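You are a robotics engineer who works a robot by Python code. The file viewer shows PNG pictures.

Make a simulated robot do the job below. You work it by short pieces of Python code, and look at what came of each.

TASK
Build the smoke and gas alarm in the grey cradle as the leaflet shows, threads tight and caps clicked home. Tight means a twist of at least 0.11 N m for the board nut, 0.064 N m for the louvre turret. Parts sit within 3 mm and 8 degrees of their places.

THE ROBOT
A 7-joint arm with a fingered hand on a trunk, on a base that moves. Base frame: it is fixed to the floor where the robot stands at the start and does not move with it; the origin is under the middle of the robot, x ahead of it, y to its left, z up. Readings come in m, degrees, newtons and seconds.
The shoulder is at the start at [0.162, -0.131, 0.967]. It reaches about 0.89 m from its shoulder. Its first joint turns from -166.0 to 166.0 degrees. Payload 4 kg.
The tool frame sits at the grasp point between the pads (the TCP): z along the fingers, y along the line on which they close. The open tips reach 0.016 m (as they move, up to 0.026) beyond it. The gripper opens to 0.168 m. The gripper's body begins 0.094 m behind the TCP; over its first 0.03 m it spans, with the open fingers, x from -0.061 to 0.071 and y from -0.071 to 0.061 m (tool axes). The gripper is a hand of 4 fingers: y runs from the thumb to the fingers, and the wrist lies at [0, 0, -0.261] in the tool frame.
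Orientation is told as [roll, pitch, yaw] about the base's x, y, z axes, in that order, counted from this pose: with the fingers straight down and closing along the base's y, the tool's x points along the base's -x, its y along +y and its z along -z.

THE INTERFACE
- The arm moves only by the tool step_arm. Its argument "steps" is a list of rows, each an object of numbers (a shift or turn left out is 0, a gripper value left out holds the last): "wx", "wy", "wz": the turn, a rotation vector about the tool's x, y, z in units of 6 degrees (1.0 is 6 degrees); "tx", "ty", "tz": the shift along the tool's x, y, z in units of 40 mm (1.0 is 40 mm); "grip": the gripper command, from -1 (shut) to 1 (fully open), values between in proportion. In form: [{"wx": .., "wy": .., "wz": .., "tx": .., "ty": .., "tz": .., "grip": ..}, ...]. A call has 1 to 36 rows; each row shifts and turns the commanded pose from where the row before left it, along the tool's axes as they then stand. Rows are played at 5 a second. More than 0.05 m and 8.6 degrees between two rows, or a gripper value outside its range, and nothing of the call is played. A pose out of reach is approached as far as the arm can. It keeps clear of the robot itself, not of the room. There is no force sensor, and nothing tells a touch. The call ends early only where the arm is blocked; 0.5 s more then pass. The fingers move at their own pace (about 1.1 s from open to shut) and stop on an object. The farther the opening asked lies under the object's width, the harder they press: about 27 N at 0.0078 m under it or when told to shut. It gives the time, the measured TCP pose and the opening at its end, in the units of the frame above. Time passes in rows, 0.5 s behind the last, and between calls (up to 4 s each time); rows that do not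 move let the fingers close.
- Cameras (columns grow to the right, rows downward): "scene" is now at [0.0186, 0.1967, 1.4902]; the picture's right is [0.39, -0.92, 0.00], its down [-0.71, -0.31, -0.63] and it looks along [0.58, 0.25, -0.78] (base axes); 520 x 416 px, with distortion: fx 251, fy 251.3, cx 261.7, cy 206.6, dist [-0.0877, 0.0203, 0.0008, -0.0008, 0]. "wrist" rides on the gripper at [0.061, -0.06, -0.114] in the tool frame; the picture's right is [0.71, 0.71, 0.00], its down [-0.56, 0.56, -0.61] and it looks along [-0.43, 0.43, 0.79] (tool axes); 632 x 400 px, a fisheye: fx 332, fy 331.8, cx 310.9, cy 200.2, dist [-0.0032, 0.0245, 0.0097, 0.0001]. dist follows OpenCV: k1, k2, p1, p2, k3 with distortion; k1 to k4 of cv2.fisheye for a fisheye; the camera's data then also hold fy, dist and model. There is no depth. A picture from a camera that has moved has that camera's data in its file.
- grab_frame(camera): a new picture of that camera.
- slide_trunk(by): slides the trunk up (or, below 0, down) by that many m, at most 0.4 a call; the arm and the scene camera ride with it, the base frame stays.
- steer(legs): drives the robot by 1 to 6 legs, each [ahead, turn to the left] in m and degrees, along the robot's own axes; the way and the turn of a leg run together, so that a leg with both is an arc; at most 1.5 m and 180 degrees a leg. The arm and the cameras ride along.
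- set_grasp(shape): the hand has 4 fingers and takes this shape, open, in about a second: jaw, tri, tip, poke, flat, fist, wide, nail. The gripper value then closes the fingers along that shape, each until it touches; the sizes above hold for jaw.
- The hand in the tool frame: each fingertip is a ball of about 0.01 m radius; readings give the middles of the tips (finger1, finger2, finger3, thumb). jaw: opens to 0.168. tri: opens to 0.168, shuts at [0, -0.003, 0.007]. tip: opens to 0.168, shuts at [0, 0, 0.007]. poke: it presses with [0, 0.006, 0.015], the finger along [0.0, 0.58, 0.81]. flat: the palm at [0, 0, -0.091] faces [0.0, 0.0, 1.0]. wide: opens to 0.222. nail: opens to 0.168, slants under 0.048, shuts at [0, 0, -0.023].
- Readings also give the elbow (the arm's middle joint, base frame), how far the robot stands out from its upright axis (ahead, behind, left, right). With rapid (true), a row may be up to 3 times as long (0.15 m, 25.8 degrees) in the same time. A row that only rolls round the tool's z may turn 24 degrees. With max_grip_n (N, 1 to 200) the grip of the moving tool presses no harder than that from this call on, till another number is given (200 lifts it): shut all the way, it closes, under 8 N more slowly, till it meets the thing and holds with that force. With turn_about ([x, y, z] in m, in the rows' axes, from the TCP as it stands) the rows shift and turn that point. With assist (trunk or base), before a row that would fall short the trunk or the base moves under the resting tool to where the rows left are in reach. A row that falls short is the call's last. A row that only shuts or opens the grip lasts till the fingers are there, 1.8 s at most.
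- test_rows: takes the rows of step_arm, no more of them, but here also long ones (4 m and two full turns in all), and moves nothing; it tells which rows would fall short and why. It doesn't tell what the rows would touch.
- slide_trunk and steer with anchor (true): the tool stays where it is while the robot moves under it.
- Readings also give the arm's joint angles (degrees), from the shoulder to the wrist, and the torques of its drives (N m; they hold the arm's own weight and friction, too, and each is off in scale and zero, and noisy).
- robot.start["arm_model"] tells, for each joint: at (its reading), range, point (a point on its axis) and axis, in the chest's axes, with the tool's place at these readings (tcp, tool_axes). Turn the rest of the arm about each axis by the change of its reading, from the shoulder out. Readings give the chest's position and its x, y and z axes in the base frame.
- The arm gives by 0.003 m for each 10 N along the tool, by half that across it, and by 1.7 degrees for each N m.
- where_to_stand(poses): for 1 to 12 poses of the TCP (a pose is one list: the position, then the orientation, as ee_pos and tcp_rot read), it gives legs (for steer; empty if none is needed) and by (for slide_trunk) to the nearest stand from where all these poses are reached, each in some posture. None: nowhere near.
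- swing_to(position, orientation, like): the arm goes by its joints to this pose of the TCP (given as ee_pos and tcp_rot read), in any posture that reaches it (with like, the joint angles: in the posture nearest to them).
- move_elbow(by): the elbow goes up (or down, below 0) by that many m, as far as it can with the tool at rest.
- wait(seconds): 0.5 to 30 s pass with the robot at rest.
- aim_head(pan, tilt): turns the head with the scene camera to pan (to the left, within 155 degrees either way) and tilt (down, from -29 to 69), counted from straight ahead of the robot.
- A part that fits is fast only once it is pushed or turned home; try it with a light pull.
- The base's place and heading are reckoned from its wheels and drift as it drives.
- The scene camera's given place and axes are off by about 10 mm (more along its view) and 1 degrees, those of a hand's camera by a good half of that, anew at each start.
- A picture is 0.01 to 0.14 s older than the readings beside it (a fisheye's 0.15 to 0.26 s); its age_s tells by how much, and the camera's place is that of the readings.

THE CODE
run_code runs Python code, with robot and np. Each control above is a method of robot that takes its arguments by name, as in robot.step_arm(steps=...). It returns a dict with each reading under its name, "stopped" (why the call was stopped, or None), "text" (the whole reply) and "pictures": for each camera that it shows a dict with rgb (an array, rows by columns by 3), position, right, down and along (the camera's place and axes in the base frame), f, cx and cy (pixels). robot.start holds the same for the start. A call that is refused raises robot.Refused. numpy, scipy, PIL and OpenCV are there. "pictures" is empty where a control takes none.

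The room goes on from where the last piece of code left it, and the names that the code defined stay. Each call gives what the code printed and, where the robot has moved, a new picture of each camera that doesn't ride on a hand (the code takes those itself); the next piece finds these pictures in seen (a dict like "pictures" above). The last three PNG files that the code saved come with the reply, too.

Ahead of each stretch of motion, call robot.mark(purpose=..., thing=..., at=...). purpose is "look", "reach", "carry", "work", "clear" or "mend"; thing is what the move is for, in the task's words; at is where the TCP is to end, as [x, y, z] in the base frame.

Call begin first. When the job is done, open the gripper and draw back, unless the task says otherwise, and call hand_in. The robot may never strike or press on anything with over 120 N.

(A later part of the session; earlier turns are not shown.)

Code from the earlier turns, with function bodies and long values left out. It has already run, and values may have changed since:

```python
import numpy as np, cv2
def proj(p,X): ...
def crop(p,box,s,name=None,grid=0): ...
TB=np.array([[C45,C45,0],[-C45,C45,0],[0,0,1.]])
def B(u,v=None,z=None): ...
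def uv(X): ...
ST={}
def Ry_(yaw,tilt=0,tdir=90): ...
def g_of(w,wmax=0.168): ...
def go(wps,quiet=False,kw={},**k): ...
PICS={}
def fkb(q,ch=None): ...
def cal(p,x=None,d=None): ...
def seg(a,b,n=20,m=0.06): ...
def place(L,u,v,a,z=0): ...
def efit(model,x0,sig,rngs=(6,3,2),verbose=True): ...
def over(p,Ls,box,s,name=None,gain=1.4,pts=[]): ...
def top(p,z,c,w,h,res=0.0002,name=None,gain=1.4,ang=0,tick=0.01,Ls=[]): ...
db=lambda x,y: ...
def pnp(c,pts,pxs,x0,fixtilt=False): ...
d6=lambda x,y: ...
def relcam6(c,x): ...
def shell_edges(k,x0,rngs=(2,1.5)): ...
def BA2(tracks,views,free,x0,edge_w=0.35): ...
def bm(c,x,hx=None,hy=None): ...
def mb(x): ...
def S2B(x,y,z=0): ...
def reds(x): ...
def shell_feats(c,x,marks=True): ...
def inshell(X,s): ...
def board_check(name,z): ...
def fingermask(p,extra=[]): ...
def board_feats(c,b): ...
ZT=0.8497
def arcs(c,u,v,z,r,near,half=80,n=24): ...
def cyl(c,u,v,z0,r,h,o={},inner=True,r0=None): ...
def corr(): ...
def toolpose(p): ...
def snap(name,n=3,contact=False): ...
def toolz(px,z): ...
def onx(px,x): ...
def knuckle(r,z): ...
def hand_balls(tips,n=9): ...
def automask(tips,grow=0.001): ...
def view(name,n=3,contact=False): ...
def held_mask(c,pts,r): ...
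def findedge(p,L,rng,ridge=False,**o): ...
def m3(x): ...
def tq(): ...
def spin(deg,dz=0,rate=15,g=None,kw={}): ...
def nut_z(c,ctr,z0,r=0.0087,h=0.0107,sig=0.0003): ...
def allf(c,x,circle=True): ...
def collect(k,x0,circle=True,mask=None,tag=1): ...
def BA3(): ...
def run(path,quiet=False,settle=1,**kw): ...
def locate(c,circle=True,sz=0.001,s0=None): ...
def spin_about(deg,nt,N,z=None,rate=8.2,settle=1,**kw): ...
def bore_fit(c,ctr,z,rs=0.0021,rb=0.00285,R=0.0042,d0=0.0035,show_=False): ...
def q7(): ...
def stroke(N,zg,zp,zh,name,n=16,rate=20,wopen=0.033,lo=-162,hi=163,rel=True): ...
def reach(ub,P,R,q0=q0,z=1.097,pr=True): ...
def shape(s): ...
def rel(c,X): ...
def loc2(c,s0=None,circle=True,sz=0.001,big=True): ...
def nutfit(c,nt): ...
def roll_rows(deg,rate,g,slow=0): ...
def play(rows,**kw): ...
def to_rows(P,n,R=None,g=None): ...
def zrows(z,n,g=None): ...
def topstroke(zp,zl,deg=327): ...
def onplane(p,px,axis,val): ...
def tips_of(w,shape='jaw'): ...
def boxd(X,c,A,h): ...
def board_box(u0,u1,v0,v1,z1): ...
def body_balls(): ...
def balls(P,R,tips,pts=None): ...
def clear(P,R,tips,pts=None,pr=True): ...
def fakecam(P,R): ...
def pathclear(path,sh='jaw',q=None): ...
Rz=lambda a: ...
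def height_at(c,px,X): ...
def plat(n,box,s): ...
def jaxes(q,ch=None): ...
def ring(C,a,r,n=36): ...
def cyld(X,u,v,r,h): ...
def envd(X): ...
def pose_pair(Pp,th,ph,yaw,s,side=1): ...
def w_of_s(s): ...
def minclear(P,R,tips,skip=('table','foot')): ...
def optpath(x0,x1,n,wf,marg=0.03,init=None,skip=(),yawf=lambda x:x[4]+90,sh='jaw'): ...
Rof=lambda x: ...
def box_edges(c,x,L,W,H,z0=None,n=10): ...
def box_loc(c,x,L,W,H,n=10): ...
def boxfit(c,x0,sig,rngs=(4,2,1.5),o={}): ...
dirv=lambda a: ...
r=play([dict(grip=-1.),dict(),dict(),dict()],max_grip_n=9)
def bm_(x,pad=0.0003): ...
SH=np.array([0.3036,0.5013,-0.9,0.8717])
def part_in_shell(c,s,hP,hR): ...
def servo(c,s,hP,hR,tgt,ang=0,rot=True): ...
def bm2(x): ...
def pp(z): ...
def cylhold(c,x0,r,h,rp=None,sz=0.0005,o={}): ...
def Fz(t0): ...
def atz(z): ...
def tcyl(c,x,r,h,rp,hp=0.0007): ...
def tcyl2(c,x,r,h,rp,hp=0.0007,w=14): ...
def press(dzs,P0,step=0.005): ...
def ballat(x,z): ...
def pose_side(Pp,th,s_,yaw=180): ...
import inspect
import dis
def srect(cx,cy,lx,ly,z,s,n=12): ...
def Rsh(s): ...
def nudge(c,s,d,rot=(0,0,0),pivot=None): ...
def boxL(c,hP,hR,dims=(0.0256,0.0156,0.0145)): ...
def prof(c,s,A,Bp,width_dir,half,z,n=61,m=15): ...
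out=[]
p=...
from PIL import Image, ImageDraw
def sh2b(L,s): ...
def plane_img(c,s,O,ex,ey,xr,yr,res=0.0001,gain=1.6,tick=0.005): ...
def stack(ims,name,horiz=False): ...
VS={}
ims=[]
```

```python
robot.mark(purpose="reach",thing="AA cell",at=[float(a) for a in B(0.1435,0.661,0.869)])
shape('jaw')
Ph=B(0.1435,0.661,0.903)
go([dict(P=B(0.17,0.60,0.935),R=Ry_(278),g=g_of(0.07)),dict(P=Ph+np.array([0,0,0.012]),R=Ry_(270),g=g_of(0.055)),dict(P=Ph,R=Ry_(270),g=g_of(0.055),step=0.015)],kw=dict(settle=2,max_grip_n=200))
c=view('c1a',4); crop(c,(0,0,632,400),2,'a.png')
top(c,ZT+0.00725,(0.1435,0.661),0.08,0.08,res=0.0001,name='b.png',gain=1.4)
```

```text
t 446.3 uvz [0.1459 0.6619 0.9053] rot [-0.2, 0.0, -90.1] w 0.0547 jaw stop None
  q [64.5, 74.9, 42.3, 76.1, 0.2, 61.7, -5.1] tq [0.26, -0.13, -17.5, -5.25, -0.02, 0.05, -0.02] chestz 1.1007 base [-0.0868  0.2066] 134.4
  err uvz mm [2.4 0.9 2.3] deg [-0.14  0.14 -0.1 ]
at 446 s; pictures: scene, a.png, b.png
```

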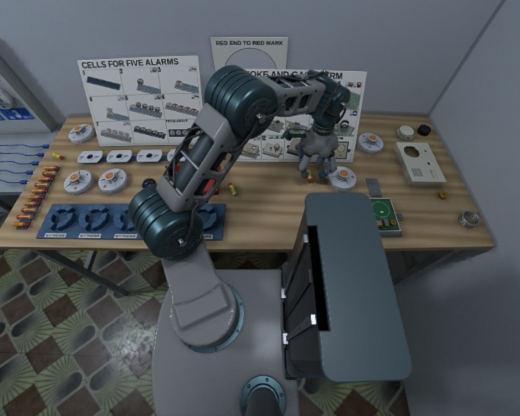

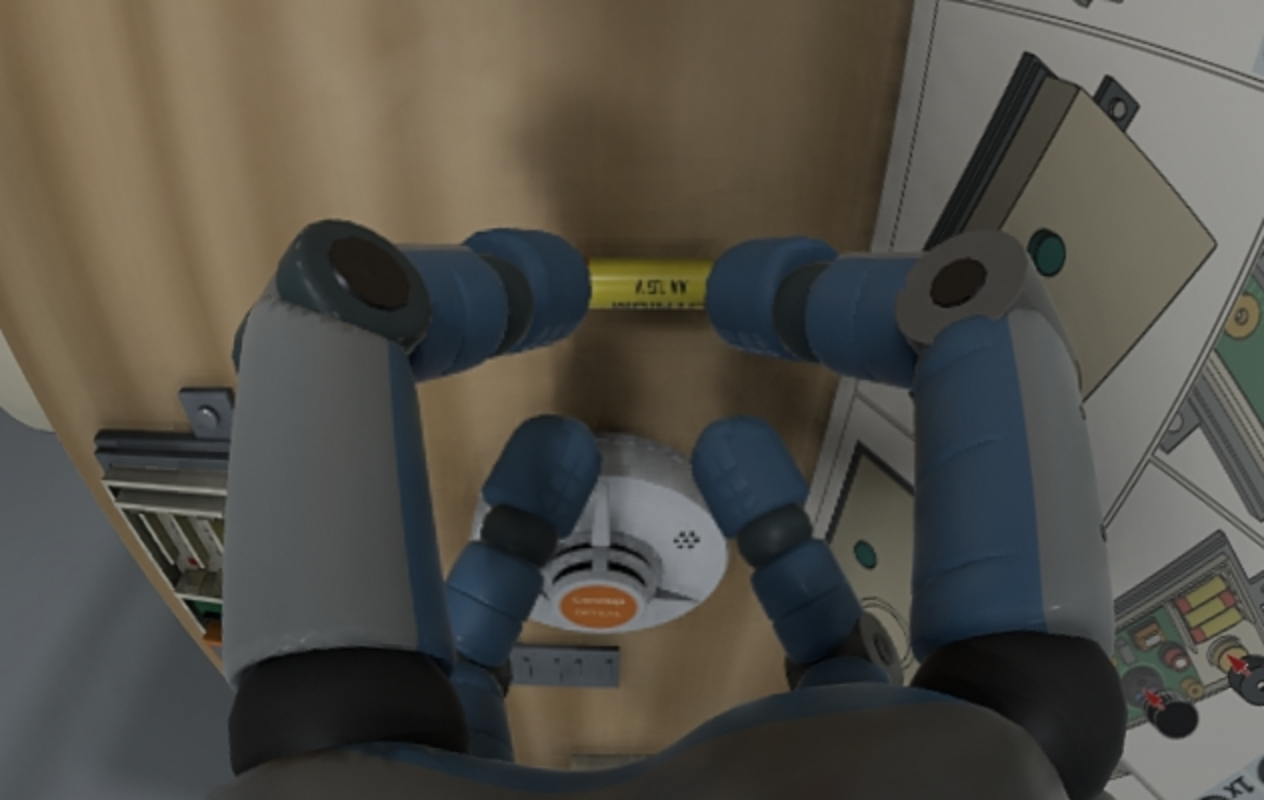

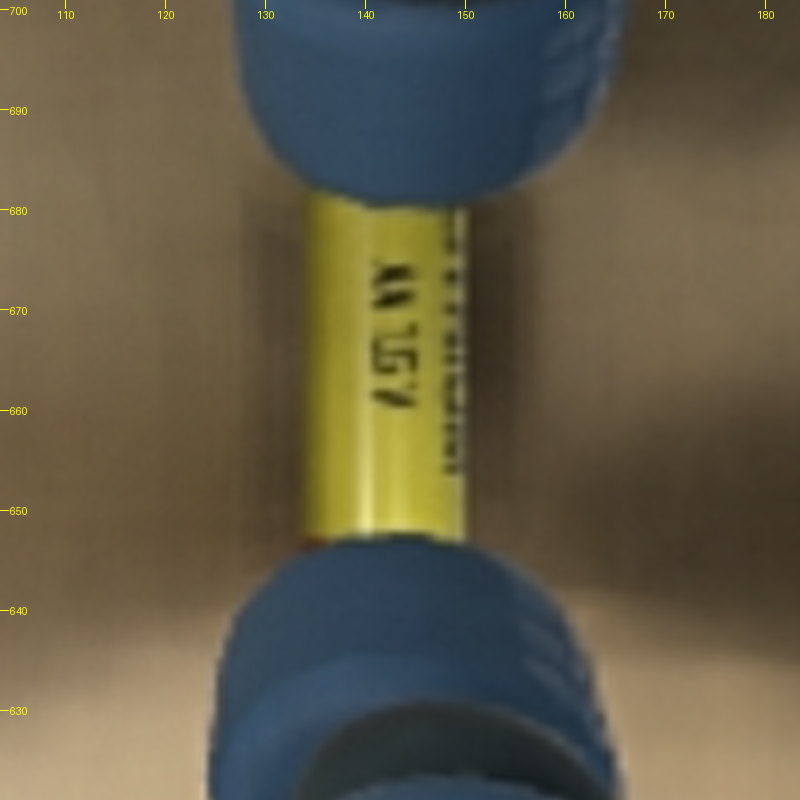

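```python
go([dict(P=B(0.1412,0.6605,0.866),R=Ry_(269.6),g=g_of(0.044),step=0.015)],kw=dict(settle=2))
c=view('c1b',4); crop(c,(200,100,440,280),5,'a.png')
top(c,ZT+0.00725,(0.1435,0.661),0.08,0.08,res=0.0001,name='b.png',gain=1.4); print(ST['r']['fingertips'])
```

```text
t 447.6 uvz [0.1412 0.6604 0.87  ] rot [-0.2, -0.2, -90.7] w 0.0442 jaw stop None
  q [63.7, 75.6, 45.9, 77.7, 0.2, 56.7, -4.5] tq [-0.4, 0.21, -17.97, -4.89, 0.0, -0.02, 0.0] chestz 1.1008 base [-0.0868  0.2066] 134.4
  err uvz mm [ 0.  -0.1  4. ] deg [-0.28  0.   -0.3 ]
[[0.0311, 0.0, 0.007], [0.0003, 0.0314, 0.0067], [-0.0314, -0.0002, 0.0067], [0.0, -0.0324, 0.0064]]
at 448 s; pictures: scene, a.png, b.png
```

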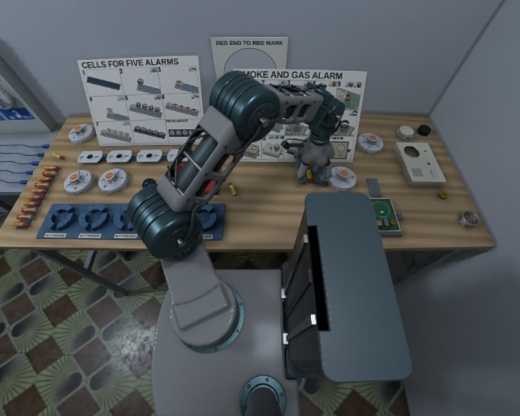

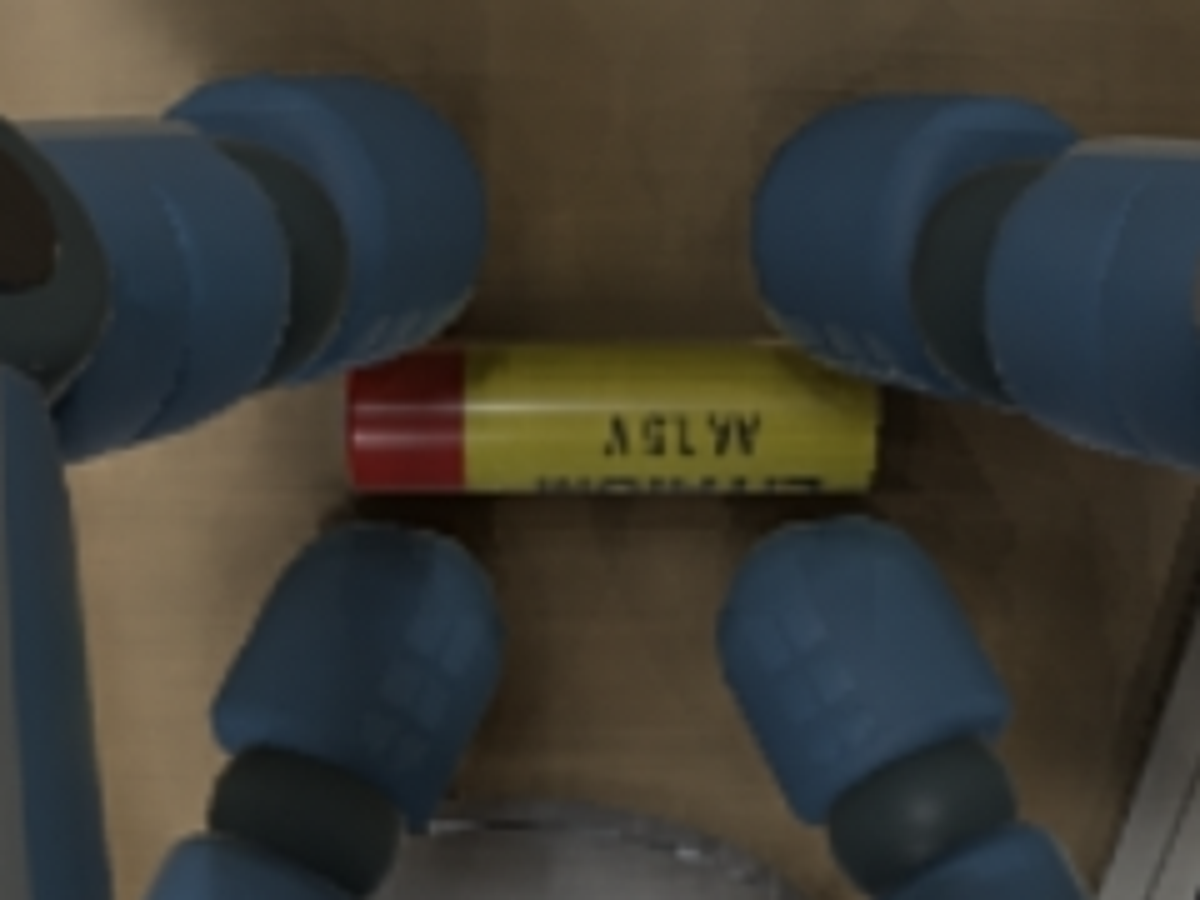

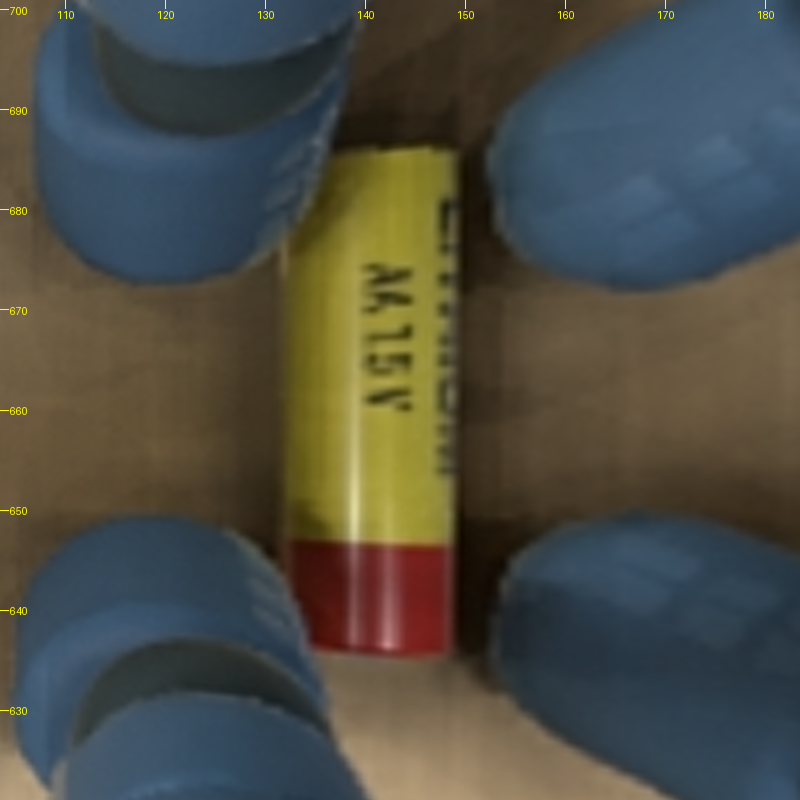

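```python
CL,CR_,CB=0.0493,0.00725,0.0105
def cell_edges(c,x,L=None,r=None):
    """x: u,v,ang(of + end, bench deg),z(axis),pitch(+ end up, deg) -> edge point lists (bench)"""
    L=L or (x[5] if len(x)>5 else CL); r=r or (x[6] if len(x)>6 else CR_)
    a=np.radians(x[2]);p=np.radians(x[4]); ax=np.array([np.cos(a)*np.cos(p),np.sin(a)*np.cos(p),np.sin(p)])
    C=np.array([x[0],x[1],x[3]]); cam=uv(np.array(c['position'])); d=cam-C; d-=ax*(d@ax); D_=np.linalg.norm(d); e1=d/D_; e2=np.cross(ax,e1)
    th=np.arccos(r/D_); E=[]
    for sg in (1,-1):
        o=r*(np.cos(th)*e1+sg*np.sin(th)*e2); E.append(np.array([C+o+ax*t for t in np.linspace(-L/2*0.92,L/2*0.92,24)]))
    for t in (L/2,-L/2,L/2-CB):
        E.append(np.array([C+ax*t+r*(np.cos(k)*e1+np.sin(k)*e2) for k in np.linspace(-th*0.7,th*0.7,12)]))
    return E
def cellfit(c,x0,sig,rngs=(5,2.5,1.5),use=(0,1,2,3,4)):
    x=efit(lambda x:[(c,e_,{}) for i,e_ in enumerate(cell_edges(c,x)) if i in use],x0,sig,rngs=rngs)
    return x,cell_edges(c,x)
xc,E=cellfit(c,[0.1406,0.661,-90.5,ZT+0.00725,0,CL,CR_],[0.005,0.005,5,0,0,0.002,0.001],use=(0,1,2,3))
over(c,E,(240,140,400,220),7,'b.png'); print(uv(c['tP']))
```

```text
fit [  0.1404   0.6605 -90.6861   0.857    0.       0.048    0.0069] n 51 med 0.16 inl 0.96
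[0.1412 0.661  0.8678]
at 448 s; pictures: b.png
```

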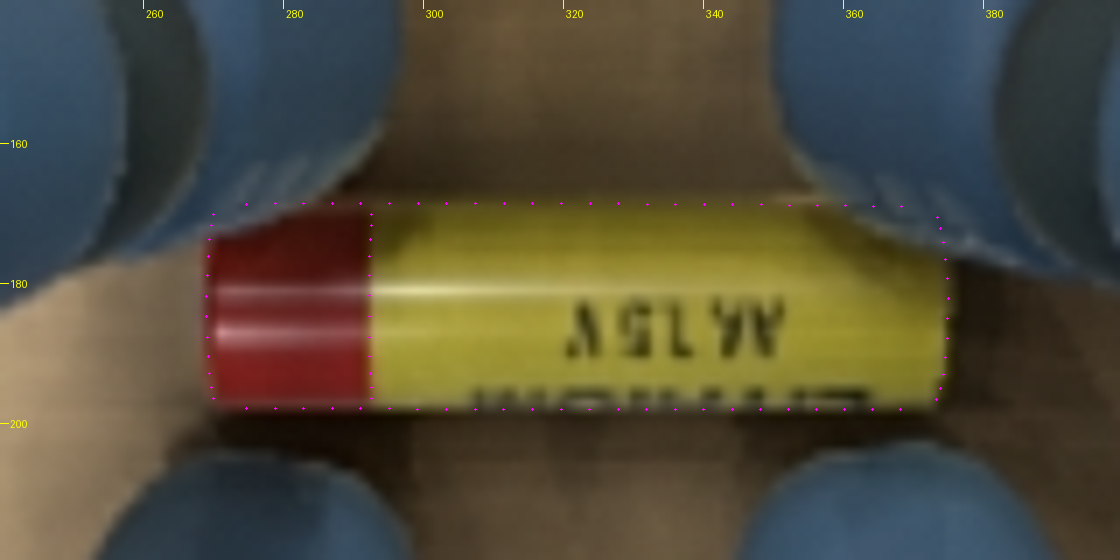

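```python
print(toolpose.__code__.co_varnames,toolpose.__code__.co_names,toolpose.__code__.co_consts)
dis.dis(toolpose)
r=ST['r']; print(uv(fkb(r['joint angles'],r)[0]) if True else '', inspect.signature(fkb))
```

```text
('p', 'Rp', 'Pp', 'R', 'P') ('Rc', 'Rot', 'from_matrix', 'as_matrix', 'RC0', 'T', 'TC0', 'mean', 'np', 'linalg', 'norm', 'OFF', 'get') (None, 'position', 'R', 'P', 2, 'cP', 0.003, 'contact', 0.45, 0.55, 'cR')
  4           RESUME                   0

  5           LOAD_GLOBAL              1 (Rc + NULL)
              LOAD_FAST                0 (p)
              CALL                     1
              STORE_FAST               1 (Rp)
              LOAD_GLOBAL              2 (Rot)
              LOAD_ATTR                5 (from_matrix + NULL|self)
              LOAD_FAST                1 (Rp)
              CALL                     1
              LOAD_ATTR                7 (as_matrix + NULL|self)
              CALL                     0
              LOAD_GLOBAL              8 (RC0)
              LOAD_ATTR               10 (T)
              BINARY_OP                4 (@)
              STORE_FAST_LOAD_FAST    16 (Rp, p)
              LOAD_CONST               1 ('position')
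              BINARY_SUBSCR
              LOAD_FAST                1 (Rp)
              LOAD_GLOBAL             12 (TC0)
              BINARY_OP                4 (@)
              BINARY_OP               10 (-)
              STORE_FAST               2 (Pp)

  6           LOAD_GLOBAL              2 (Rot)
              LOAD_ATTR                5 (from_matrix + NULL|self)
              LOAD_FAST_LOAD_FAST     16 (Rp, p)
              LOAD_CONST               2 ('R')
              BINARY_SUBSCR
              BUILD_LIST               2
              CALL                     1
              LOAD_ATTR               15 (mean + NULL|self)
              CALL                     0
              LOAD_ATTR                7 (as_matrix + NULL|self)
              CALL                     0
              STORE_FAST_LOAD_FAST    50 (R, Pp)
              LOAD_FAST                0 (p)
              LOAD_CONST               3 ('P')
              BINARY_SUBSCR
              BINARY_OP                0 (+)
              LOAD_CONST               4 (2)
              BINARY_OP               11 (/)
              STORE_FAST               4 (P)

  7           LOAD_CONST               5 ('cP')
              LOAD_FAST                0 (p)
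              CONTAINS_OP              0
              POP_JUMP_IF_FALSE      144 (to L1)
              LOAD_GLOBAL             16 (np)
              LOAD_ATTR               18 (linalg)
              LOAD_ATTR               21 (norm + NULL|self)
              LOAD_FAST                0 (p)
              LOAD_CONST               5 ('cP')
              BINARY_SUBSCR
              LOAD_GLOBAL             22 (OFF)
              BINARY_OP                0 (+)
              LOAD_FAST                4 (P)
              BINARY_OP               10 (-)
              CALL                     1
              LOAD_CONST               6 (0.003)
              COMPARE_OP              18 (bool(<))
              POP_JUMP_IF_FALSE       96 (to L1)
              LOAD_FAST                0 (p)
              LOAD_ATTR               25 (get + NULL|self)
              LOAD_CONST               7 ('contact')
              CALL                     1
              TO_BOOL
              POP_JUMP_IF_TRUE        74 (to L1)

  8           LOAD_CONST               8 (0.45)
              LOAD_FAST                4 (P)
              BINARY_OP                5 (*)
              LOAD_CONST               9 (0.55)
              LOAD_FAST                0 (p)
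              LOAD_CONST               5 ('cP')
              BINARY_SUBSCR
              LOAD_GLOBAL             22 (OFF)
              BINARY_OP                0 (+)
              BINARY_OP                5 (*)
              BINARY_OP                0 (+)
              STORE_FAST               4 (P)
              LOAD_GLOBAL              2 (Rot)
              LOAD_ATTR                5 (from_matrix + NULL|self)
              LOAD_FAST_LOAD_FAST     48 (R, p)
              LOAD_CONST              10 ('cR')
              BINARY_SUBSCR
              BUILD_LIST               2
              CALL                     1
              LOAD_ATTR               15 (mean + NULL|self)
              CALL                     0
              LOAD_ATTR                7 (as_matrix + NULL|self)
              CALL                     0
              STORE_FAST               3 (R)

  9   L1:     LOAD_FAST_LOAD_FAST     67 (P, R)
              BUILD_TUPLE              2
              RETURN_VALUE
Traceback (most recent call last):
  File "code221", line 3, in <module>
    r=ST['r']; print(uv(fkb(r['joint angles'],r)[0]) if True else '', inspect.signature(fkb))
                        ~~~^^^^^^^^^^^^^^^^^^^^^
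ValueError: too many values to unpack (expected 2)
at 448 s; pictures: none, as the robot has not moved
```

```python
go([dict(P=ST['cP']+B(-0.0002,0,-0.001))],kw=dict(settle=0),quiet=True)
play([dict(grip=-1),dict(),dict(),dict()],max_grip_n=10)
c0=view('c1c',3); crop(c0,(200,100,440,280),5,'a.png'); print(ST['r']['fingertips'],ST['r']['grip_width'])
```

```text
err uvz mm [ 1.6 -0.1  2.8] deg [-0.28  0.   -0.3 ]
t 449.8 q7 -4.5 P [0.1426 0.6604 0.8677] err [ 1.6 -0.1  2.7] tq [0.31, 0.16, -17.53, -5.06, -0.04, 0.04, 0.02] tips [[18, 0, 6], [0, 19, 5], [-19, -1, 6], [0, -18, 6]]
[[0.0184, 0.0001, 0.0062], [-0.0001, 0.0192, 0.0049], [-0.0194, -0.0008, 0.0061], [0.0003, -0.0184, 0.0062]] 0.0231
at 450 s; pictures: scene, a.png
```

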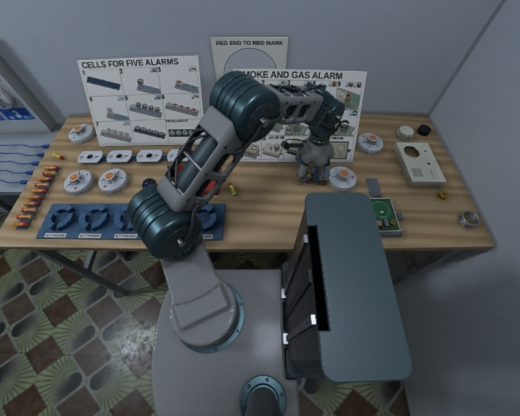

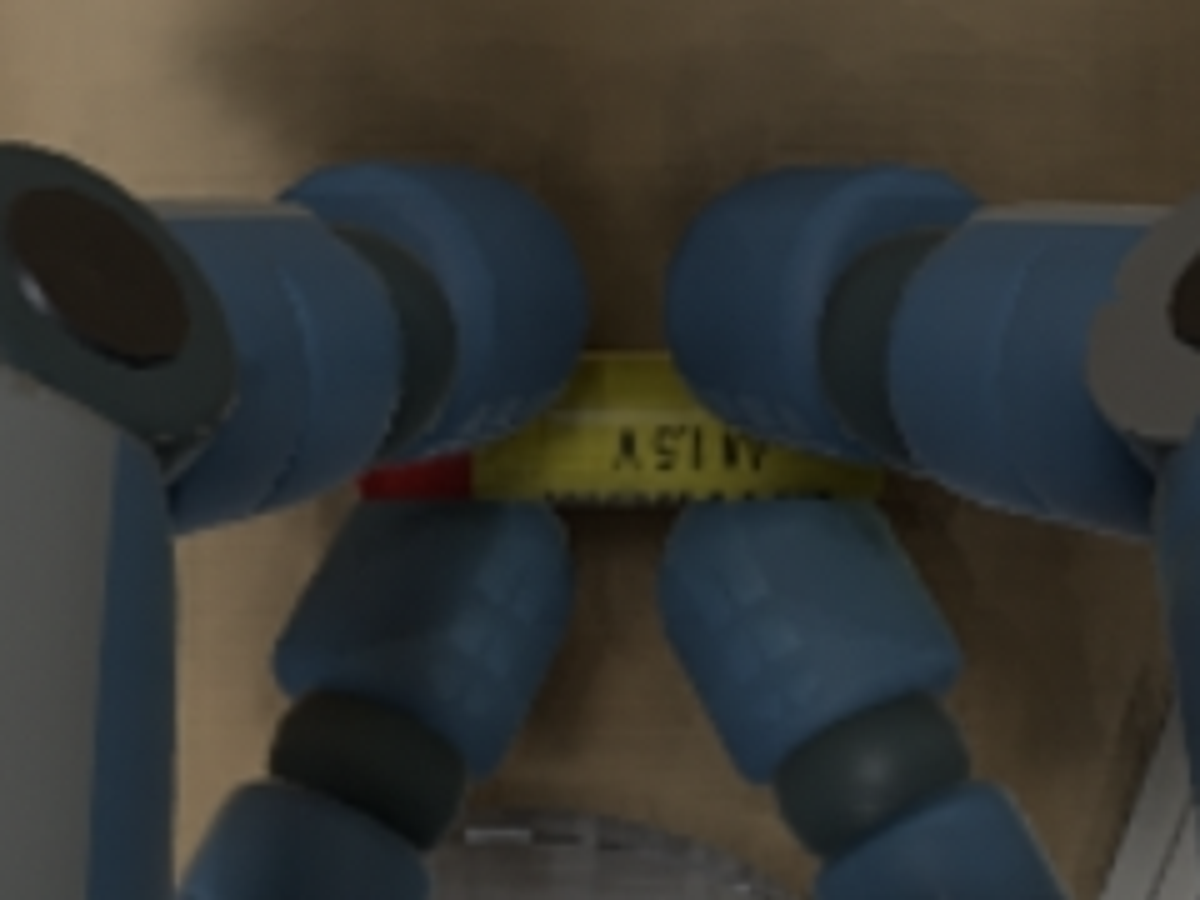

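```python
xc,E=cellfit(c0,[xc[0],xc[1]+0.0008,xc[2],ZT+0.00725,0,0.0483,0.007],[0.005,0.005,5,0,0,0.0005,0.0002],rngs=(3,2,1.5))
def cell_inhand(c,x):
    a=np.radians(x[2]);p=np.radians(x[4]); ax=TB@np.array([np.cos(a)*np.cos(p),np.sin(a)*np.cos(p),np.sin(p)])
    return c['tR'].T@(B(x[0],x[1],x[3])-c['tP']), c['tR'].T@ax
cP_,cA_=cell_inhand(c0,xc); print(cP_,cA_)
SH[:]=[0.3039,0.5000,-0.62,0.8719]
Rt=Ry_(359.7); T=B(*S2B(-0.0522,-0.006,0.020)); Ph=T-Rt@cP_+np.array([0,0,-0.002])
print(uv(Ph), uv(Rt@cA_))
robot.mark(purpose="carry",thing="AA cell",at=[float(a) for a in Ph+np.array([0,0,-0.012])])
P0=ST['cP'].copy()
go([dict(P=P0+np.array([0,0,0.02]),step=0.012),dict(P=P0+B(0.005,-0.02,0.062),R=Ry_(280)),dict(P=Ph+np.array([0,0,0.022]),R=Rt),dict(P=Ph,R=Rt,step=0.012)],kw=dict(settle=2))
c=view('c1d',4); crop(c,(0,0,632,400),2,'a.png'); print(ST['r']['fingertips'])
```

```text
fit [  0.1395   0.6613 -88.8376   0.857    0.       0.0483   0.007 ] n 3 med 0.13 inl 1.0
[ 0.0016 -0.0007  0.0097] [-0.7278 -0.6858  0.0021]
[0.2523 0.4962 0.8996] [ 0.9997  0.0245 -0.0021]
t 453.9 uvz [0.2544 0.4971 0.9009] rot [0.0, 0.2, -0.3] w 0.0227 jaw stop None
  q [75.8, 87.4, 39.4, 81.4, 0.3, 59.4, -118.7] tq [0.05, -0.06, -17.26, -5.51, 0.06, 0.04, -0.04] chestz 1.0993 base [-0.0868  0.2066] 134.4
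  err uvz mm [2.1 0.9 1.3] deg [-0.14  0.14 -0.  ]
[[0.0184, 0.0001, 0.0062], [-0.0001, 0.0192, 0.0049], [-0.0194, -0.0008, 0.0061], [0.0003, -0.0184, 0.0062]]
at 454 s; pictures: scene, a.png
```

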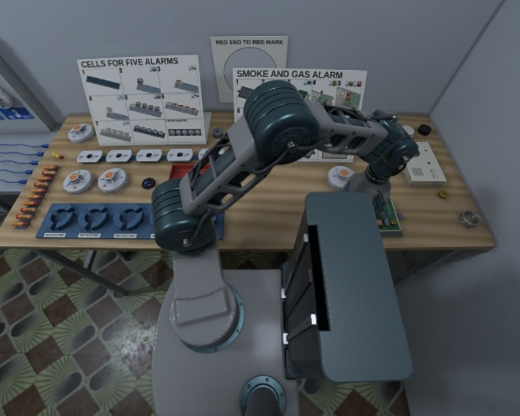

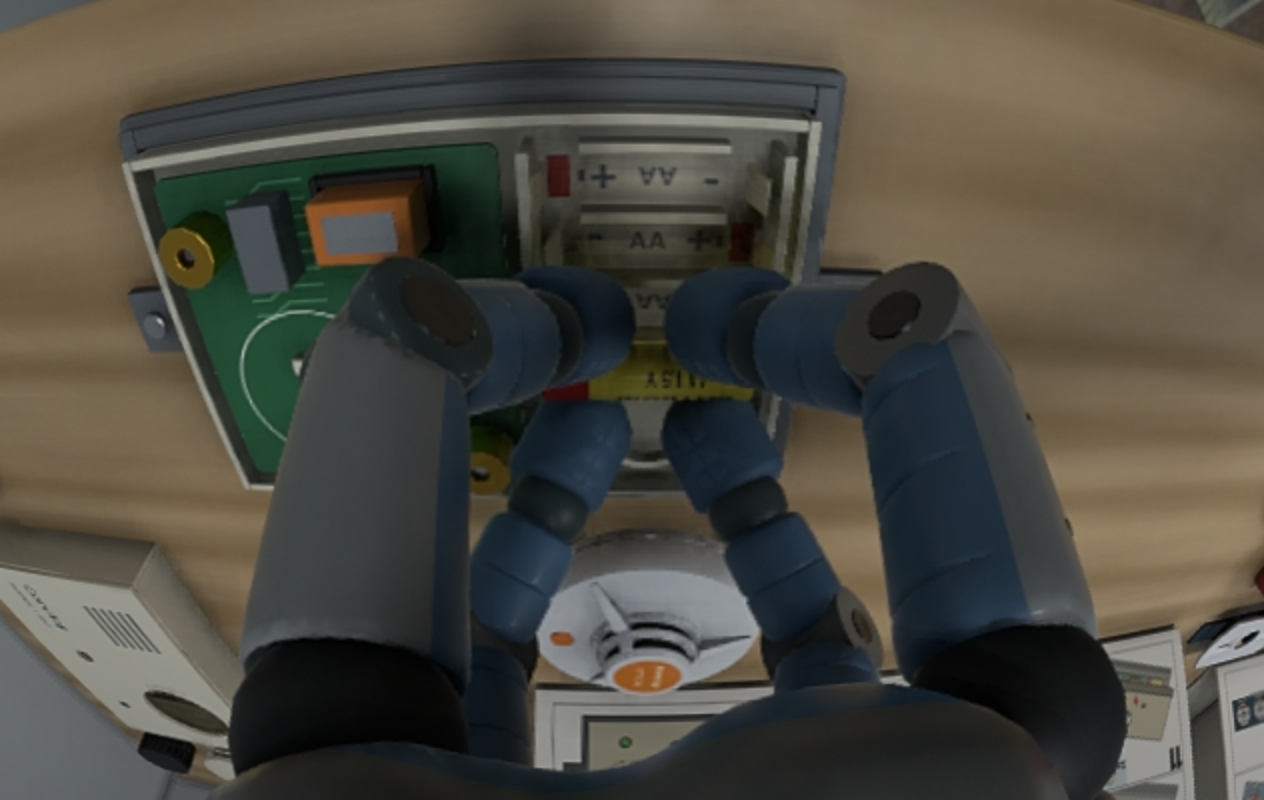

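```python
def nomask(c):
    q=dict(c); q['mask']=np.ones_like(c['mask']); return q
print(c['mask'].dtype, c['mask'][20,300], c['mask'][200,180])
def cell_edges_held(c,x):
    L=x[5]; r=x[6]
    a=np.radians(x[2]);p=np.radians(x[4]); ax=np.array([np.cos(a)*np.cos(p),np.sin(a)*np.cos(p),np.sin(p)])
    C=np.array([x[0],x[1],x[3]]); cam=uv(np.array(c['position'])); d=cam-C; d-=ax*(d@ax); D_=np.linalg.norm(d); e1=d/D_; e2=np.cross(ax,e1)
    if e2[2]<0: e2=-e2   # far side is the upper one
    th=np.arccos(r/D_); E=[]
    E.append(np.array([C+r*(np.cos(th)*e1+np.sin(th)*e2)+ax*t for t in np.linspace(-L/2*0.92,L/2*0.92,24)]))
    E.append(np.array([C+r*(np.cos(th)*e1-np.sin(th)*e2)+ax*t for t in np.linspace(-0.003,0.003,6)]))
    for t in (L/2,-L/2,L/2-CB):
        E.append(np.array([C+ax*t+r*(np.cos(k)*e1+np.sin(k)*e2) for k in np.linspace(th*0.42,th*0.72,6)]))
    return E
def cellfit_held(c,cP_,cA_,sz=0.0003):
    C=uv(c['tP']+c['tR']@cP_); A=uv(c['tR']@cA_)
    x0=[C[0],C[1],np.degrees(np.arctan2(A[1],A[0])),C[2],np.degrees(np.arcsin(A[2])),0.0483,0.007]
    q=nomask(c)
    x=efit(lambda x:[(q,e_,{}) for e_ in cell_edges_held(c,x)],x0,[0.005,0.005,5,sz,0,0.0005,0.0002],rngs=(3,2,1.5))
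    return x,cell_edges_held(c,x)
def hm_cell(c,cP_,cA_):
    C=c['tP']+c['tR']@cP_; A=c['tR']@cA_
    return held_mask(c,[C+A*t for t in np.linspace(-0.02,0.02,5)],0.009)
s=loc2(hm_cell(c,cP_,cA_))
xh,E=cellfit_held(c,cP_,cA_)
print(inshell(np.array([xh[0],xh[1],xh[3]]),s), xh[2]-s[2])
def shl(L,s): return place(L,s[0],s[1],s[2],s[3])
Lm=[shl(seg((x_,-0.05,z_),(x_,-0.028,z_),10),s) for x_,z_ in [(-0.0235,0.007),(-0.080,0.007)]]+[shl(seg((x_,y_-0.005,z_),(x_,y_+0.005,z_),6),s) for x_,y_,z_ in [(-0.0777,-0.042,0.005),(-0.075,-0.042,-0.004),(-0.025,-0.042,0.003),(-0.026,-0.024,0.005),(-0.0285,-0.024,-0.004)]]
over(c,E+Lm,(240,55,420,215),7,'b.png',gain=1.8)
```

```text
uint8 255 0
fit [ 0.3032  0.5006 -0.2839  0.8695] n 155 med 0.12 inl 0.95
fit [ 0.2529  0.4963 -0.1716  0.891  -0.2029  0.0483  0.0065] n 47 med 0.13 inl 0.91
[-0.0503 -0.0046  0.0215] 0.11232795185834393
at 454 s; pictures: b.png
```

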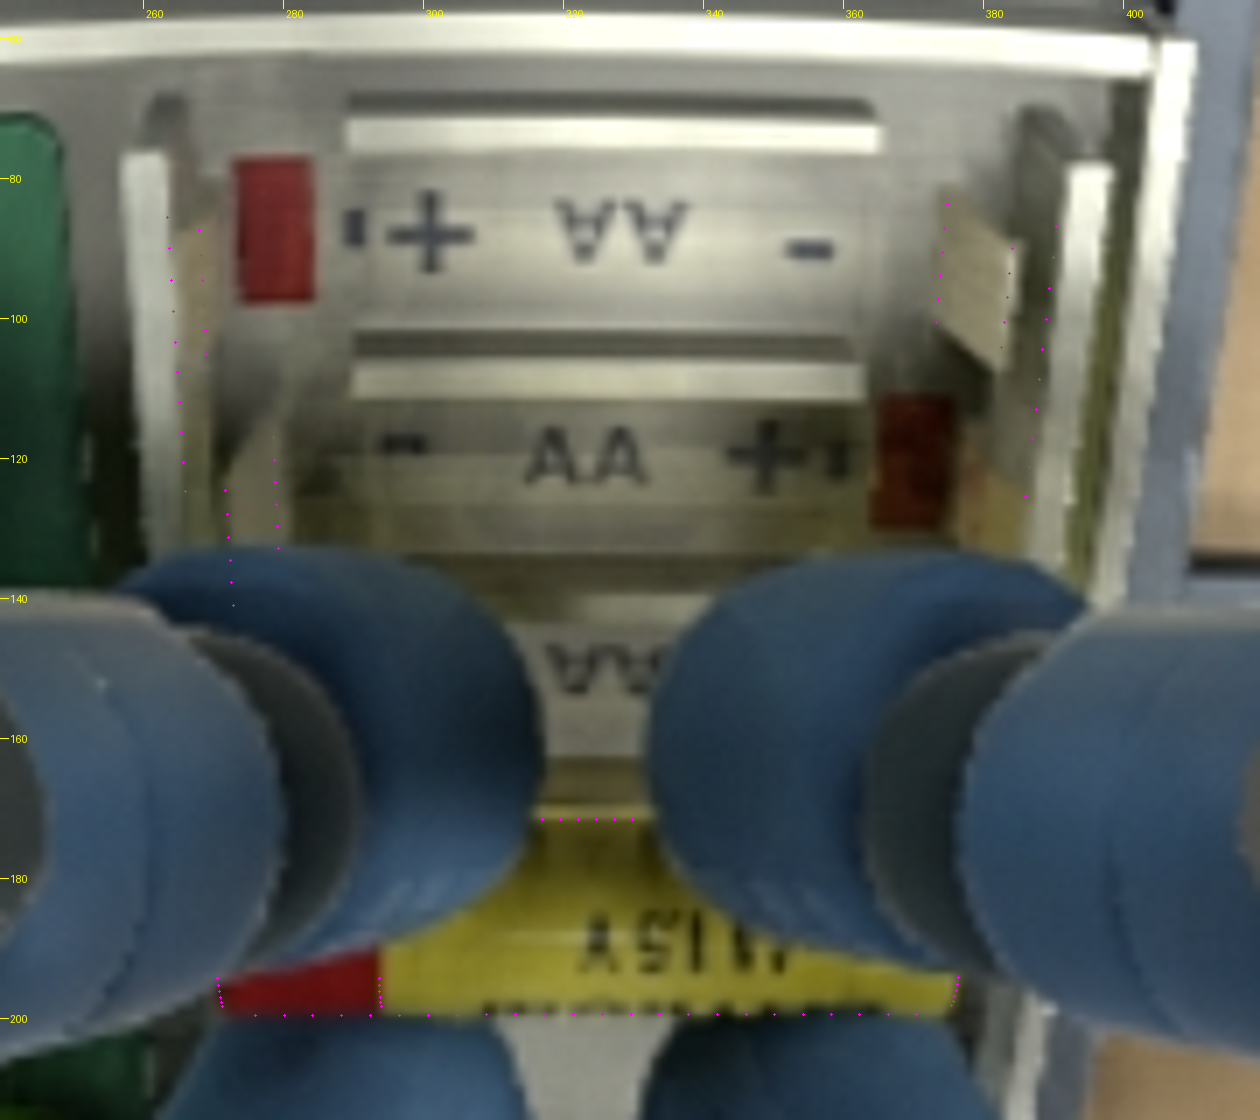

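```python
t0=np.array(ST['r']['joint torques'])
P1,R1=nudge(c,s,(-0.0019,-0.0009,-0.006))
P2,_=nudge(c,s,(-0.0019,-0.0009,-0.0155))
go([dict(P=P1,step=0.006),dict(P=P2,step=0.005)],kw=dict(settle=2))
print(Fz(t0),ST['r']['fingertips'])
c=view('c1e',4,contact=True)
s=loc2(hm_cell(c,cP_,cA_)); xh,E=cellfit_held(c,cP_,cA_)
print(inshell(np.array([xh[0],xh[1],xh[3]]),s), xh[2]-s[2])
crop(c,(200,60,440,260),5,'a.png')
```

```text
t 455.8 uvz [0.2517 0.4949 0.8875] rot [-0.1, 0.1, -0.3] w 0.0225 jaw stop None
  q [75.2, 88.1, 40.5, 82.5, 0.3, 57.0, -118.8] tq [-0.71, -0.7, -15.66, -3.92, -0.1, 0.66, -0.01] chestz 1.0993 base [-0.0868  0.2066] 134.4
  err uvz mm [ 1.3 -0.4  3.4] deg [-0.14  0.    0.  ]
[ 2.5 -0.2  2.5] [[0.0184, 0.0001, 0.0062], [-0.0001, 0.0192, 0.0049], [-0.0194, -0.0008, 0.0061], [0.0005, -0.019, 0.0057]]
fit [ 0.3039  0.4998 -0.7079  0.8716] n 150 med 0.18 inl 0.97
fit [ 0.2524  0.4935  0.2753  0.8783 -0.1024  0.048   0.0068] n 48 med 0.24 inl 0.9
[-0.0514 -0.007   0.0067] 0.9832522654357373
at 456 s; pictures: scene, a.png
```

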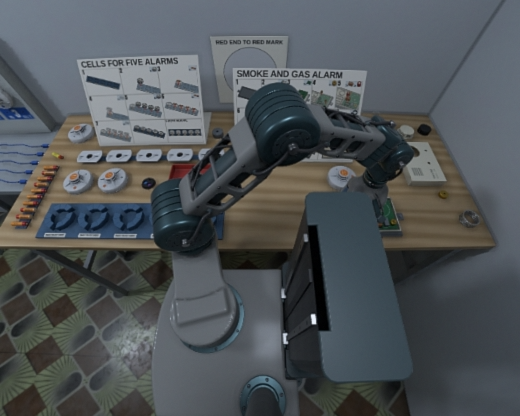

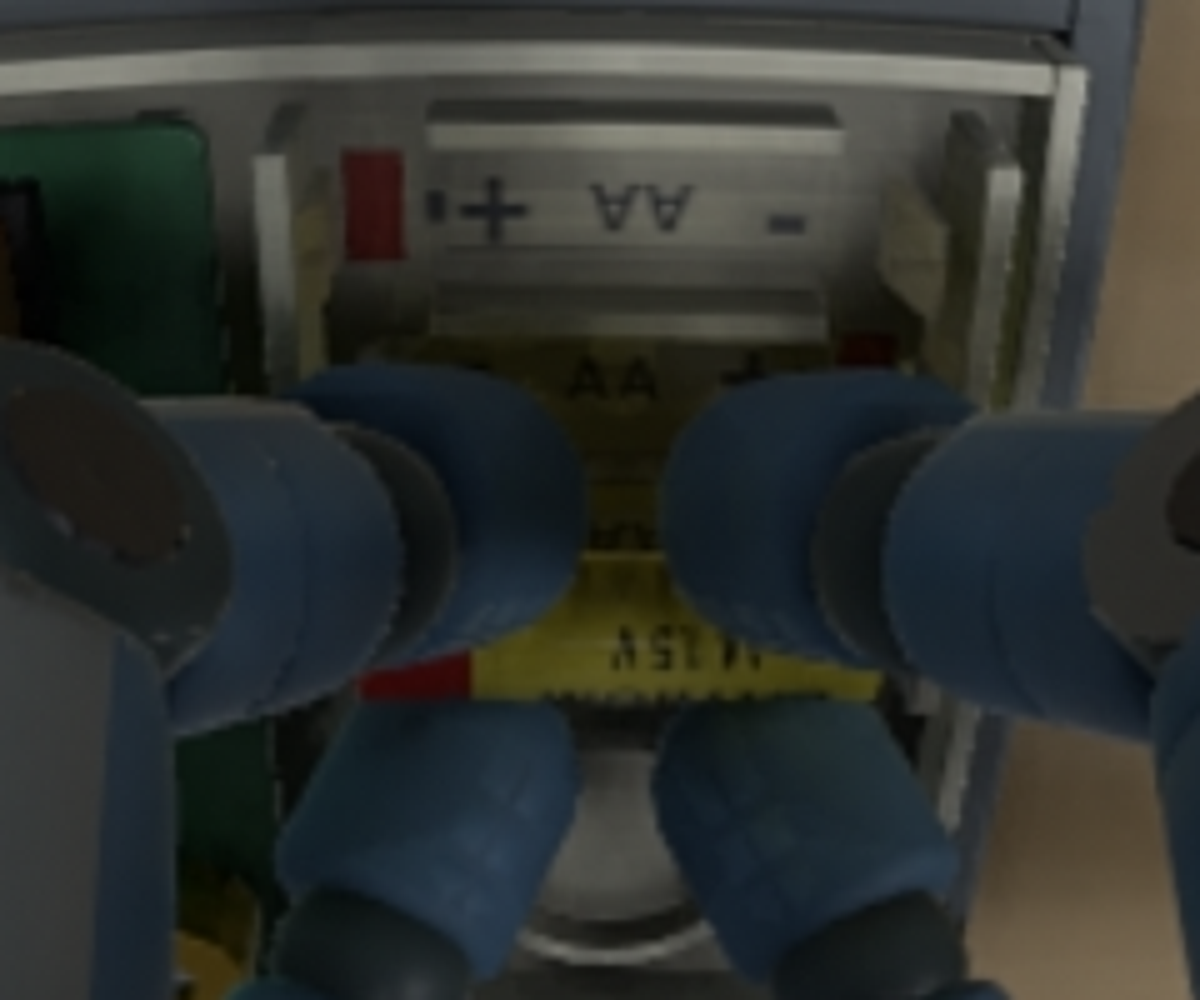

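```python
P0=ST['cP'].copy()
robot.mark(purpose="work",thing="AA cell",at=[float(a) for a in P0+np.array([0,0,0.004])])
go([dict(P=P0+np.array([0,0,-0.001]))],kw=dict(settle=0),quiet=True)
play([dict(grip=g_of(0.036)),dict()],max_grip_n=200)
go([dict(P=P0+np.array([0,0,0.016]),step=0.01)],kw=dict(settle=2),quiet=True)
c=view('c1f',4); s=loc2(c); crop(c,(200,60,440,260),5,'a.png'); print(inshell(uv(c['tP']),s))
```

```text
err uvz mm [ 3.1 -0.6  3.4] deg [-0.14  0.    0.  ]
t 458.3 q7 -118.8 P [0.2511 0.4956 0.8872] err [0.7 0.3 4.1] tq [1.19, 0.93, -16.66, -5.19, 0.64, -0.21, -0.02] tips [[26, 1, 6], [0, 27, 6], [-27, 0, 6], [0, -26, 6]]
  err uvz mm [ 0.8 -0.   2.9] deg [-0.21  0.07  0.  ]
fit [ 0.3037  0.5008 -0.7025  0.8714] n 130 med 0.17 inl 0.95
[-0.0525 -0.0064  0.0321]
at 460 s; pictures: scene, a.png
```

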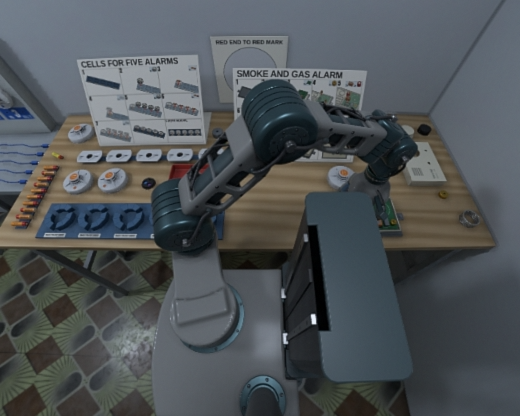

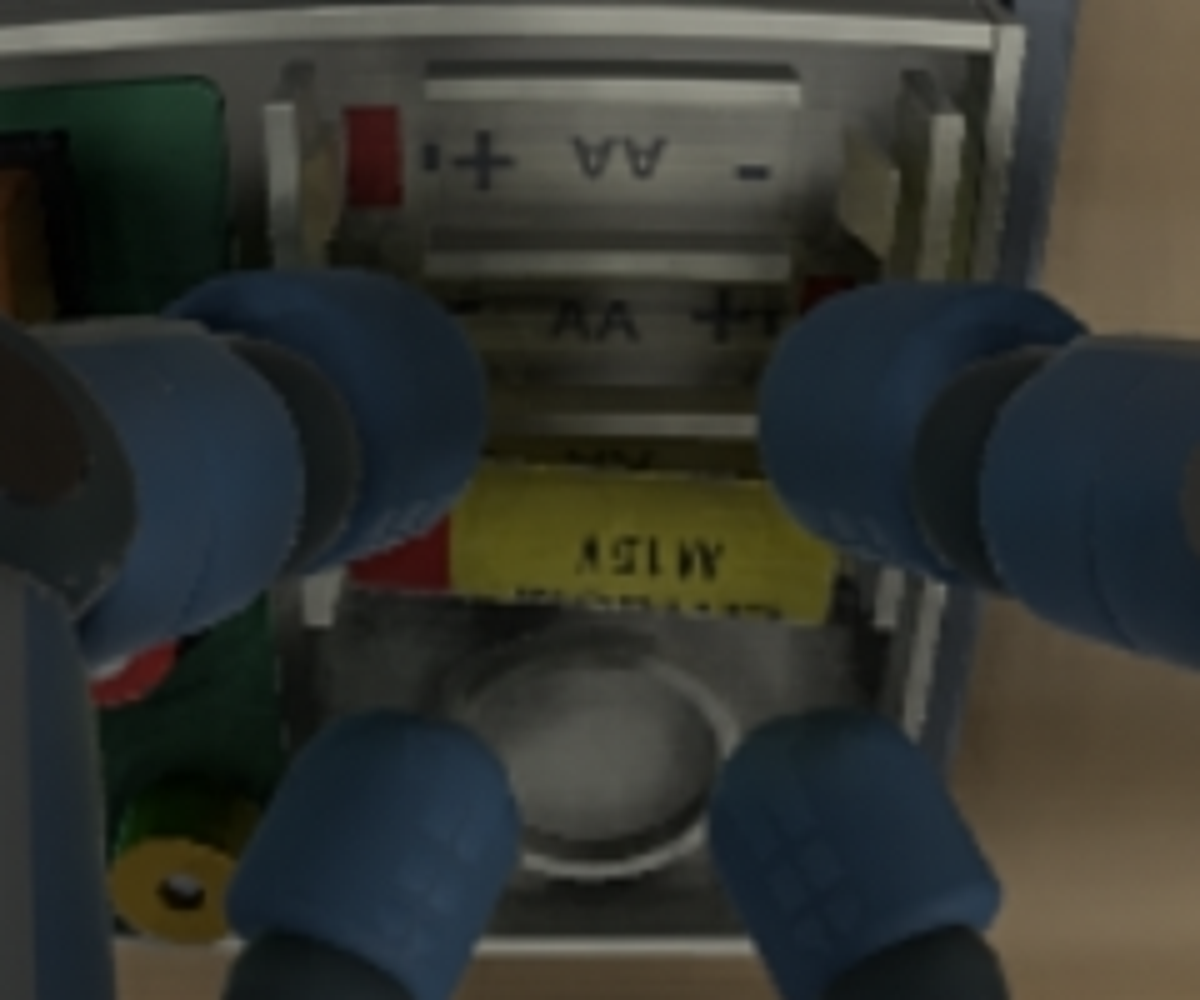

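```python
C=S2B(-0.0515,-0.006,0.003)
xs,E=cellfit(c,[C[0],C[1],-0.7,C[2],-7,0.0483,0.007],[0.003,0.0005,0.5,0.005,5,0.0003,0.0002],rngs=(6,3,2))
print(inshell(np.array([xs[0],xs[1],xs[3]]),s))
P1,_=nudge(c,s,(-0.004,0.0003,0.0))
go([dict(P=P1,g=-1)],kw=dict(settle=0,max_grip_n=200),quiet=True,ease=False)
play([dict(grip=-1)])
t0=np.array(ST['r']['joint torques'])
go([dict(P=P1+np.array([0,0,-0.013]),step=0.006)],kw=dict(settle=0),quiet=True); print(Fz(t0))
go([dict(P=P1+np.array([0,0,-0.021]),step=0.004)],kw=dict(settle=1),quiet=True); print(Fz(t0),ST['r']['fingertips'])
c=view('c1g',3,contact=True); s=loc2(c); crop(c,(200,60,440,260),5,'a.png'); print(inshell(uv(c['tP']),s))
```

```text
fit [ 0.2524  0.4945 -0.6896  0.8774 -6.9125  0.0483  0.0071] n 25 med 0.25 inl 0.88
[-0.0512 -0.0069  0.006 ]
  err uvz mm [ 0.8 -0.7  3.7] deg [-0.21  0.07  0.  ]
t 461.3 q7 -118.7 P [0.2472 0.495  0.9041] err [ 0.8 -0.7  4. ] tq [0.18, 0.0, -15.87, -4.85, 0.02, -0.02, -0.02] tips [[10, 0, 9], [0, 12, 9], [-12, 0, 8], [0, -9, 9]]
  err uvz mm [1.3 1.  7.2] deg [-0.14  0.14 -0.  ]
[-1.6 -1.7  9. ]
  err uvz mm [ 1.3  1.  15. ] deg [-0.14  0.14 -0.  ]
[-4.9 -2.9 28.7] [[0.0105, 0.0001, 0.0085], [-0.0004, 0.0084, 0.0065], [-0.0104, -0.0001, 0.0067], [-0.0002, -0.0086, 0.0066]]
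fit [ 0.3041  0.5005 -0.5945  0.8718] n 174 med 0.21 inl 0.98
[-0.0565 -0.0057  0.0228]
at 463 s; pictures: scene, a.png
```

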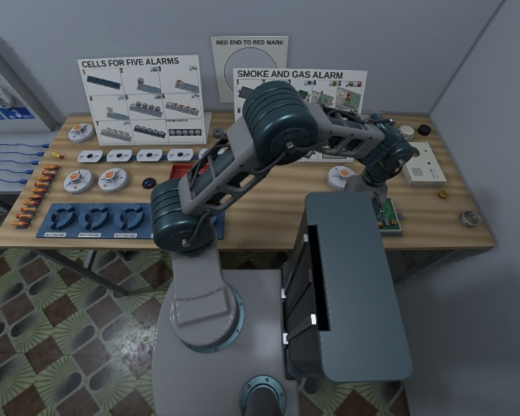

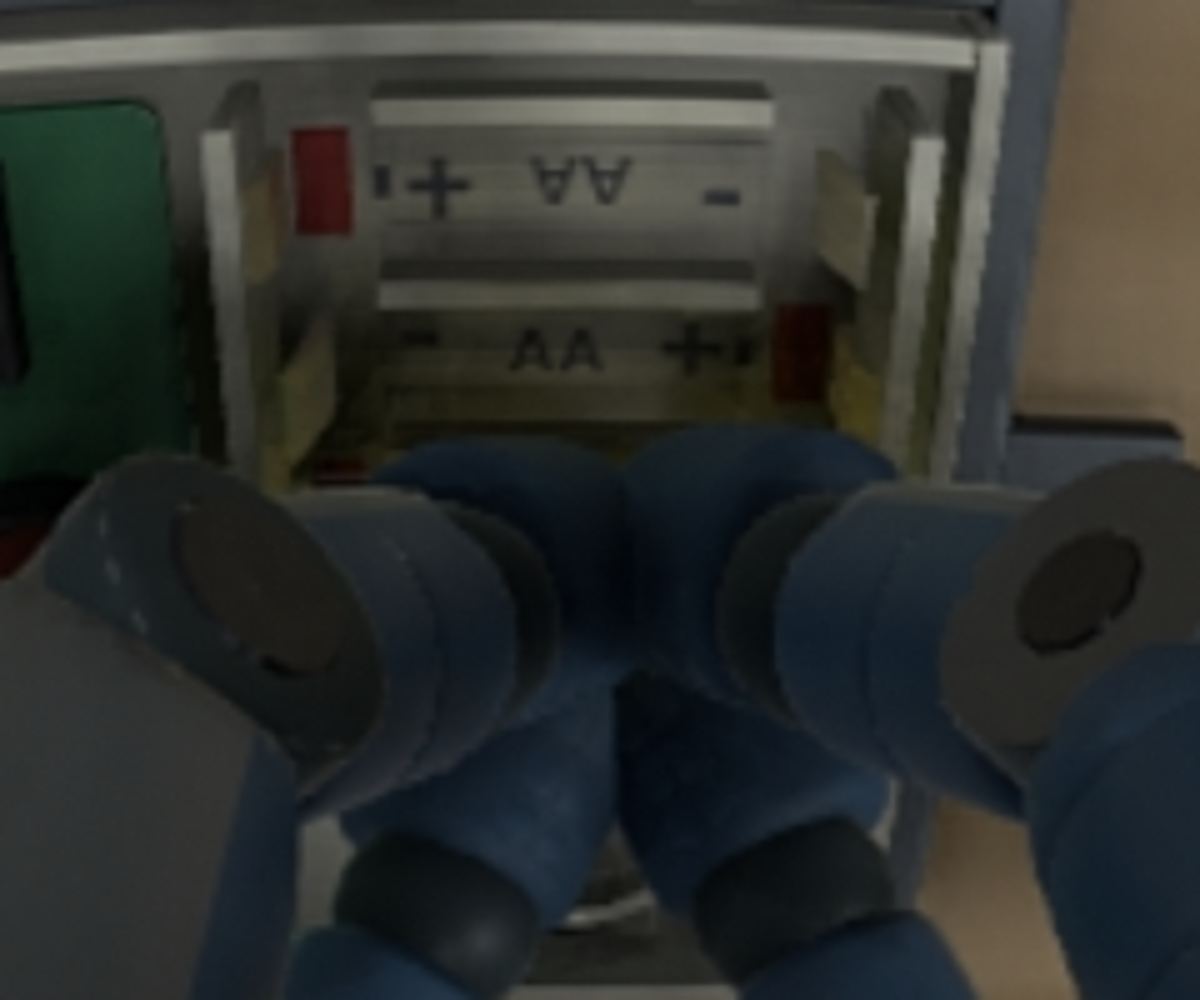

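```python
robot.mark(purpose="clear",thing="AA cell",at=[float(a) for a in P1+np.array([0,0,0.02])])
go([dict(P=P1+np.array([0,0,0.0]),step=0.015),dict(P=P1+B(-0.005,0.0,0.018),g=g_of(0.085))],kw=dict(settle=2),quiet=True)
c=view('c1h',5); s=loc2(c); crop(c,(200,40,440,240),5,'a.png')
xs,E=cellfit(c,[C[0],C[1],-0.7,s[3]-0.002,0,0.0483,0.007],[0.003,0.0003,0.5,0.005,5,0.0003,0.0002],rngs=(6,3,2))
print(inshell(np.array([xs[0],xs[1],xs[3]]),s)); over(c,E,(240,80,400,190),7,'b.png')
```

```text
err uvz mm [1.7 0.6 3.4] deg [-0.14  0.14 -0.  ]
fit [ 0.3042  0.5001 -0.6815  0.8712] n 148 med 0.13 inl 0.98
fit [ 0.2532  0.4944 -1.1786  0.8694  0.2281  0.0484  0.0072] n 74 med 0.13 inl 0.96
[-0.051  -0.0062 -0.0019]
at 465 s; pictures: scene, a.png, b.png
```

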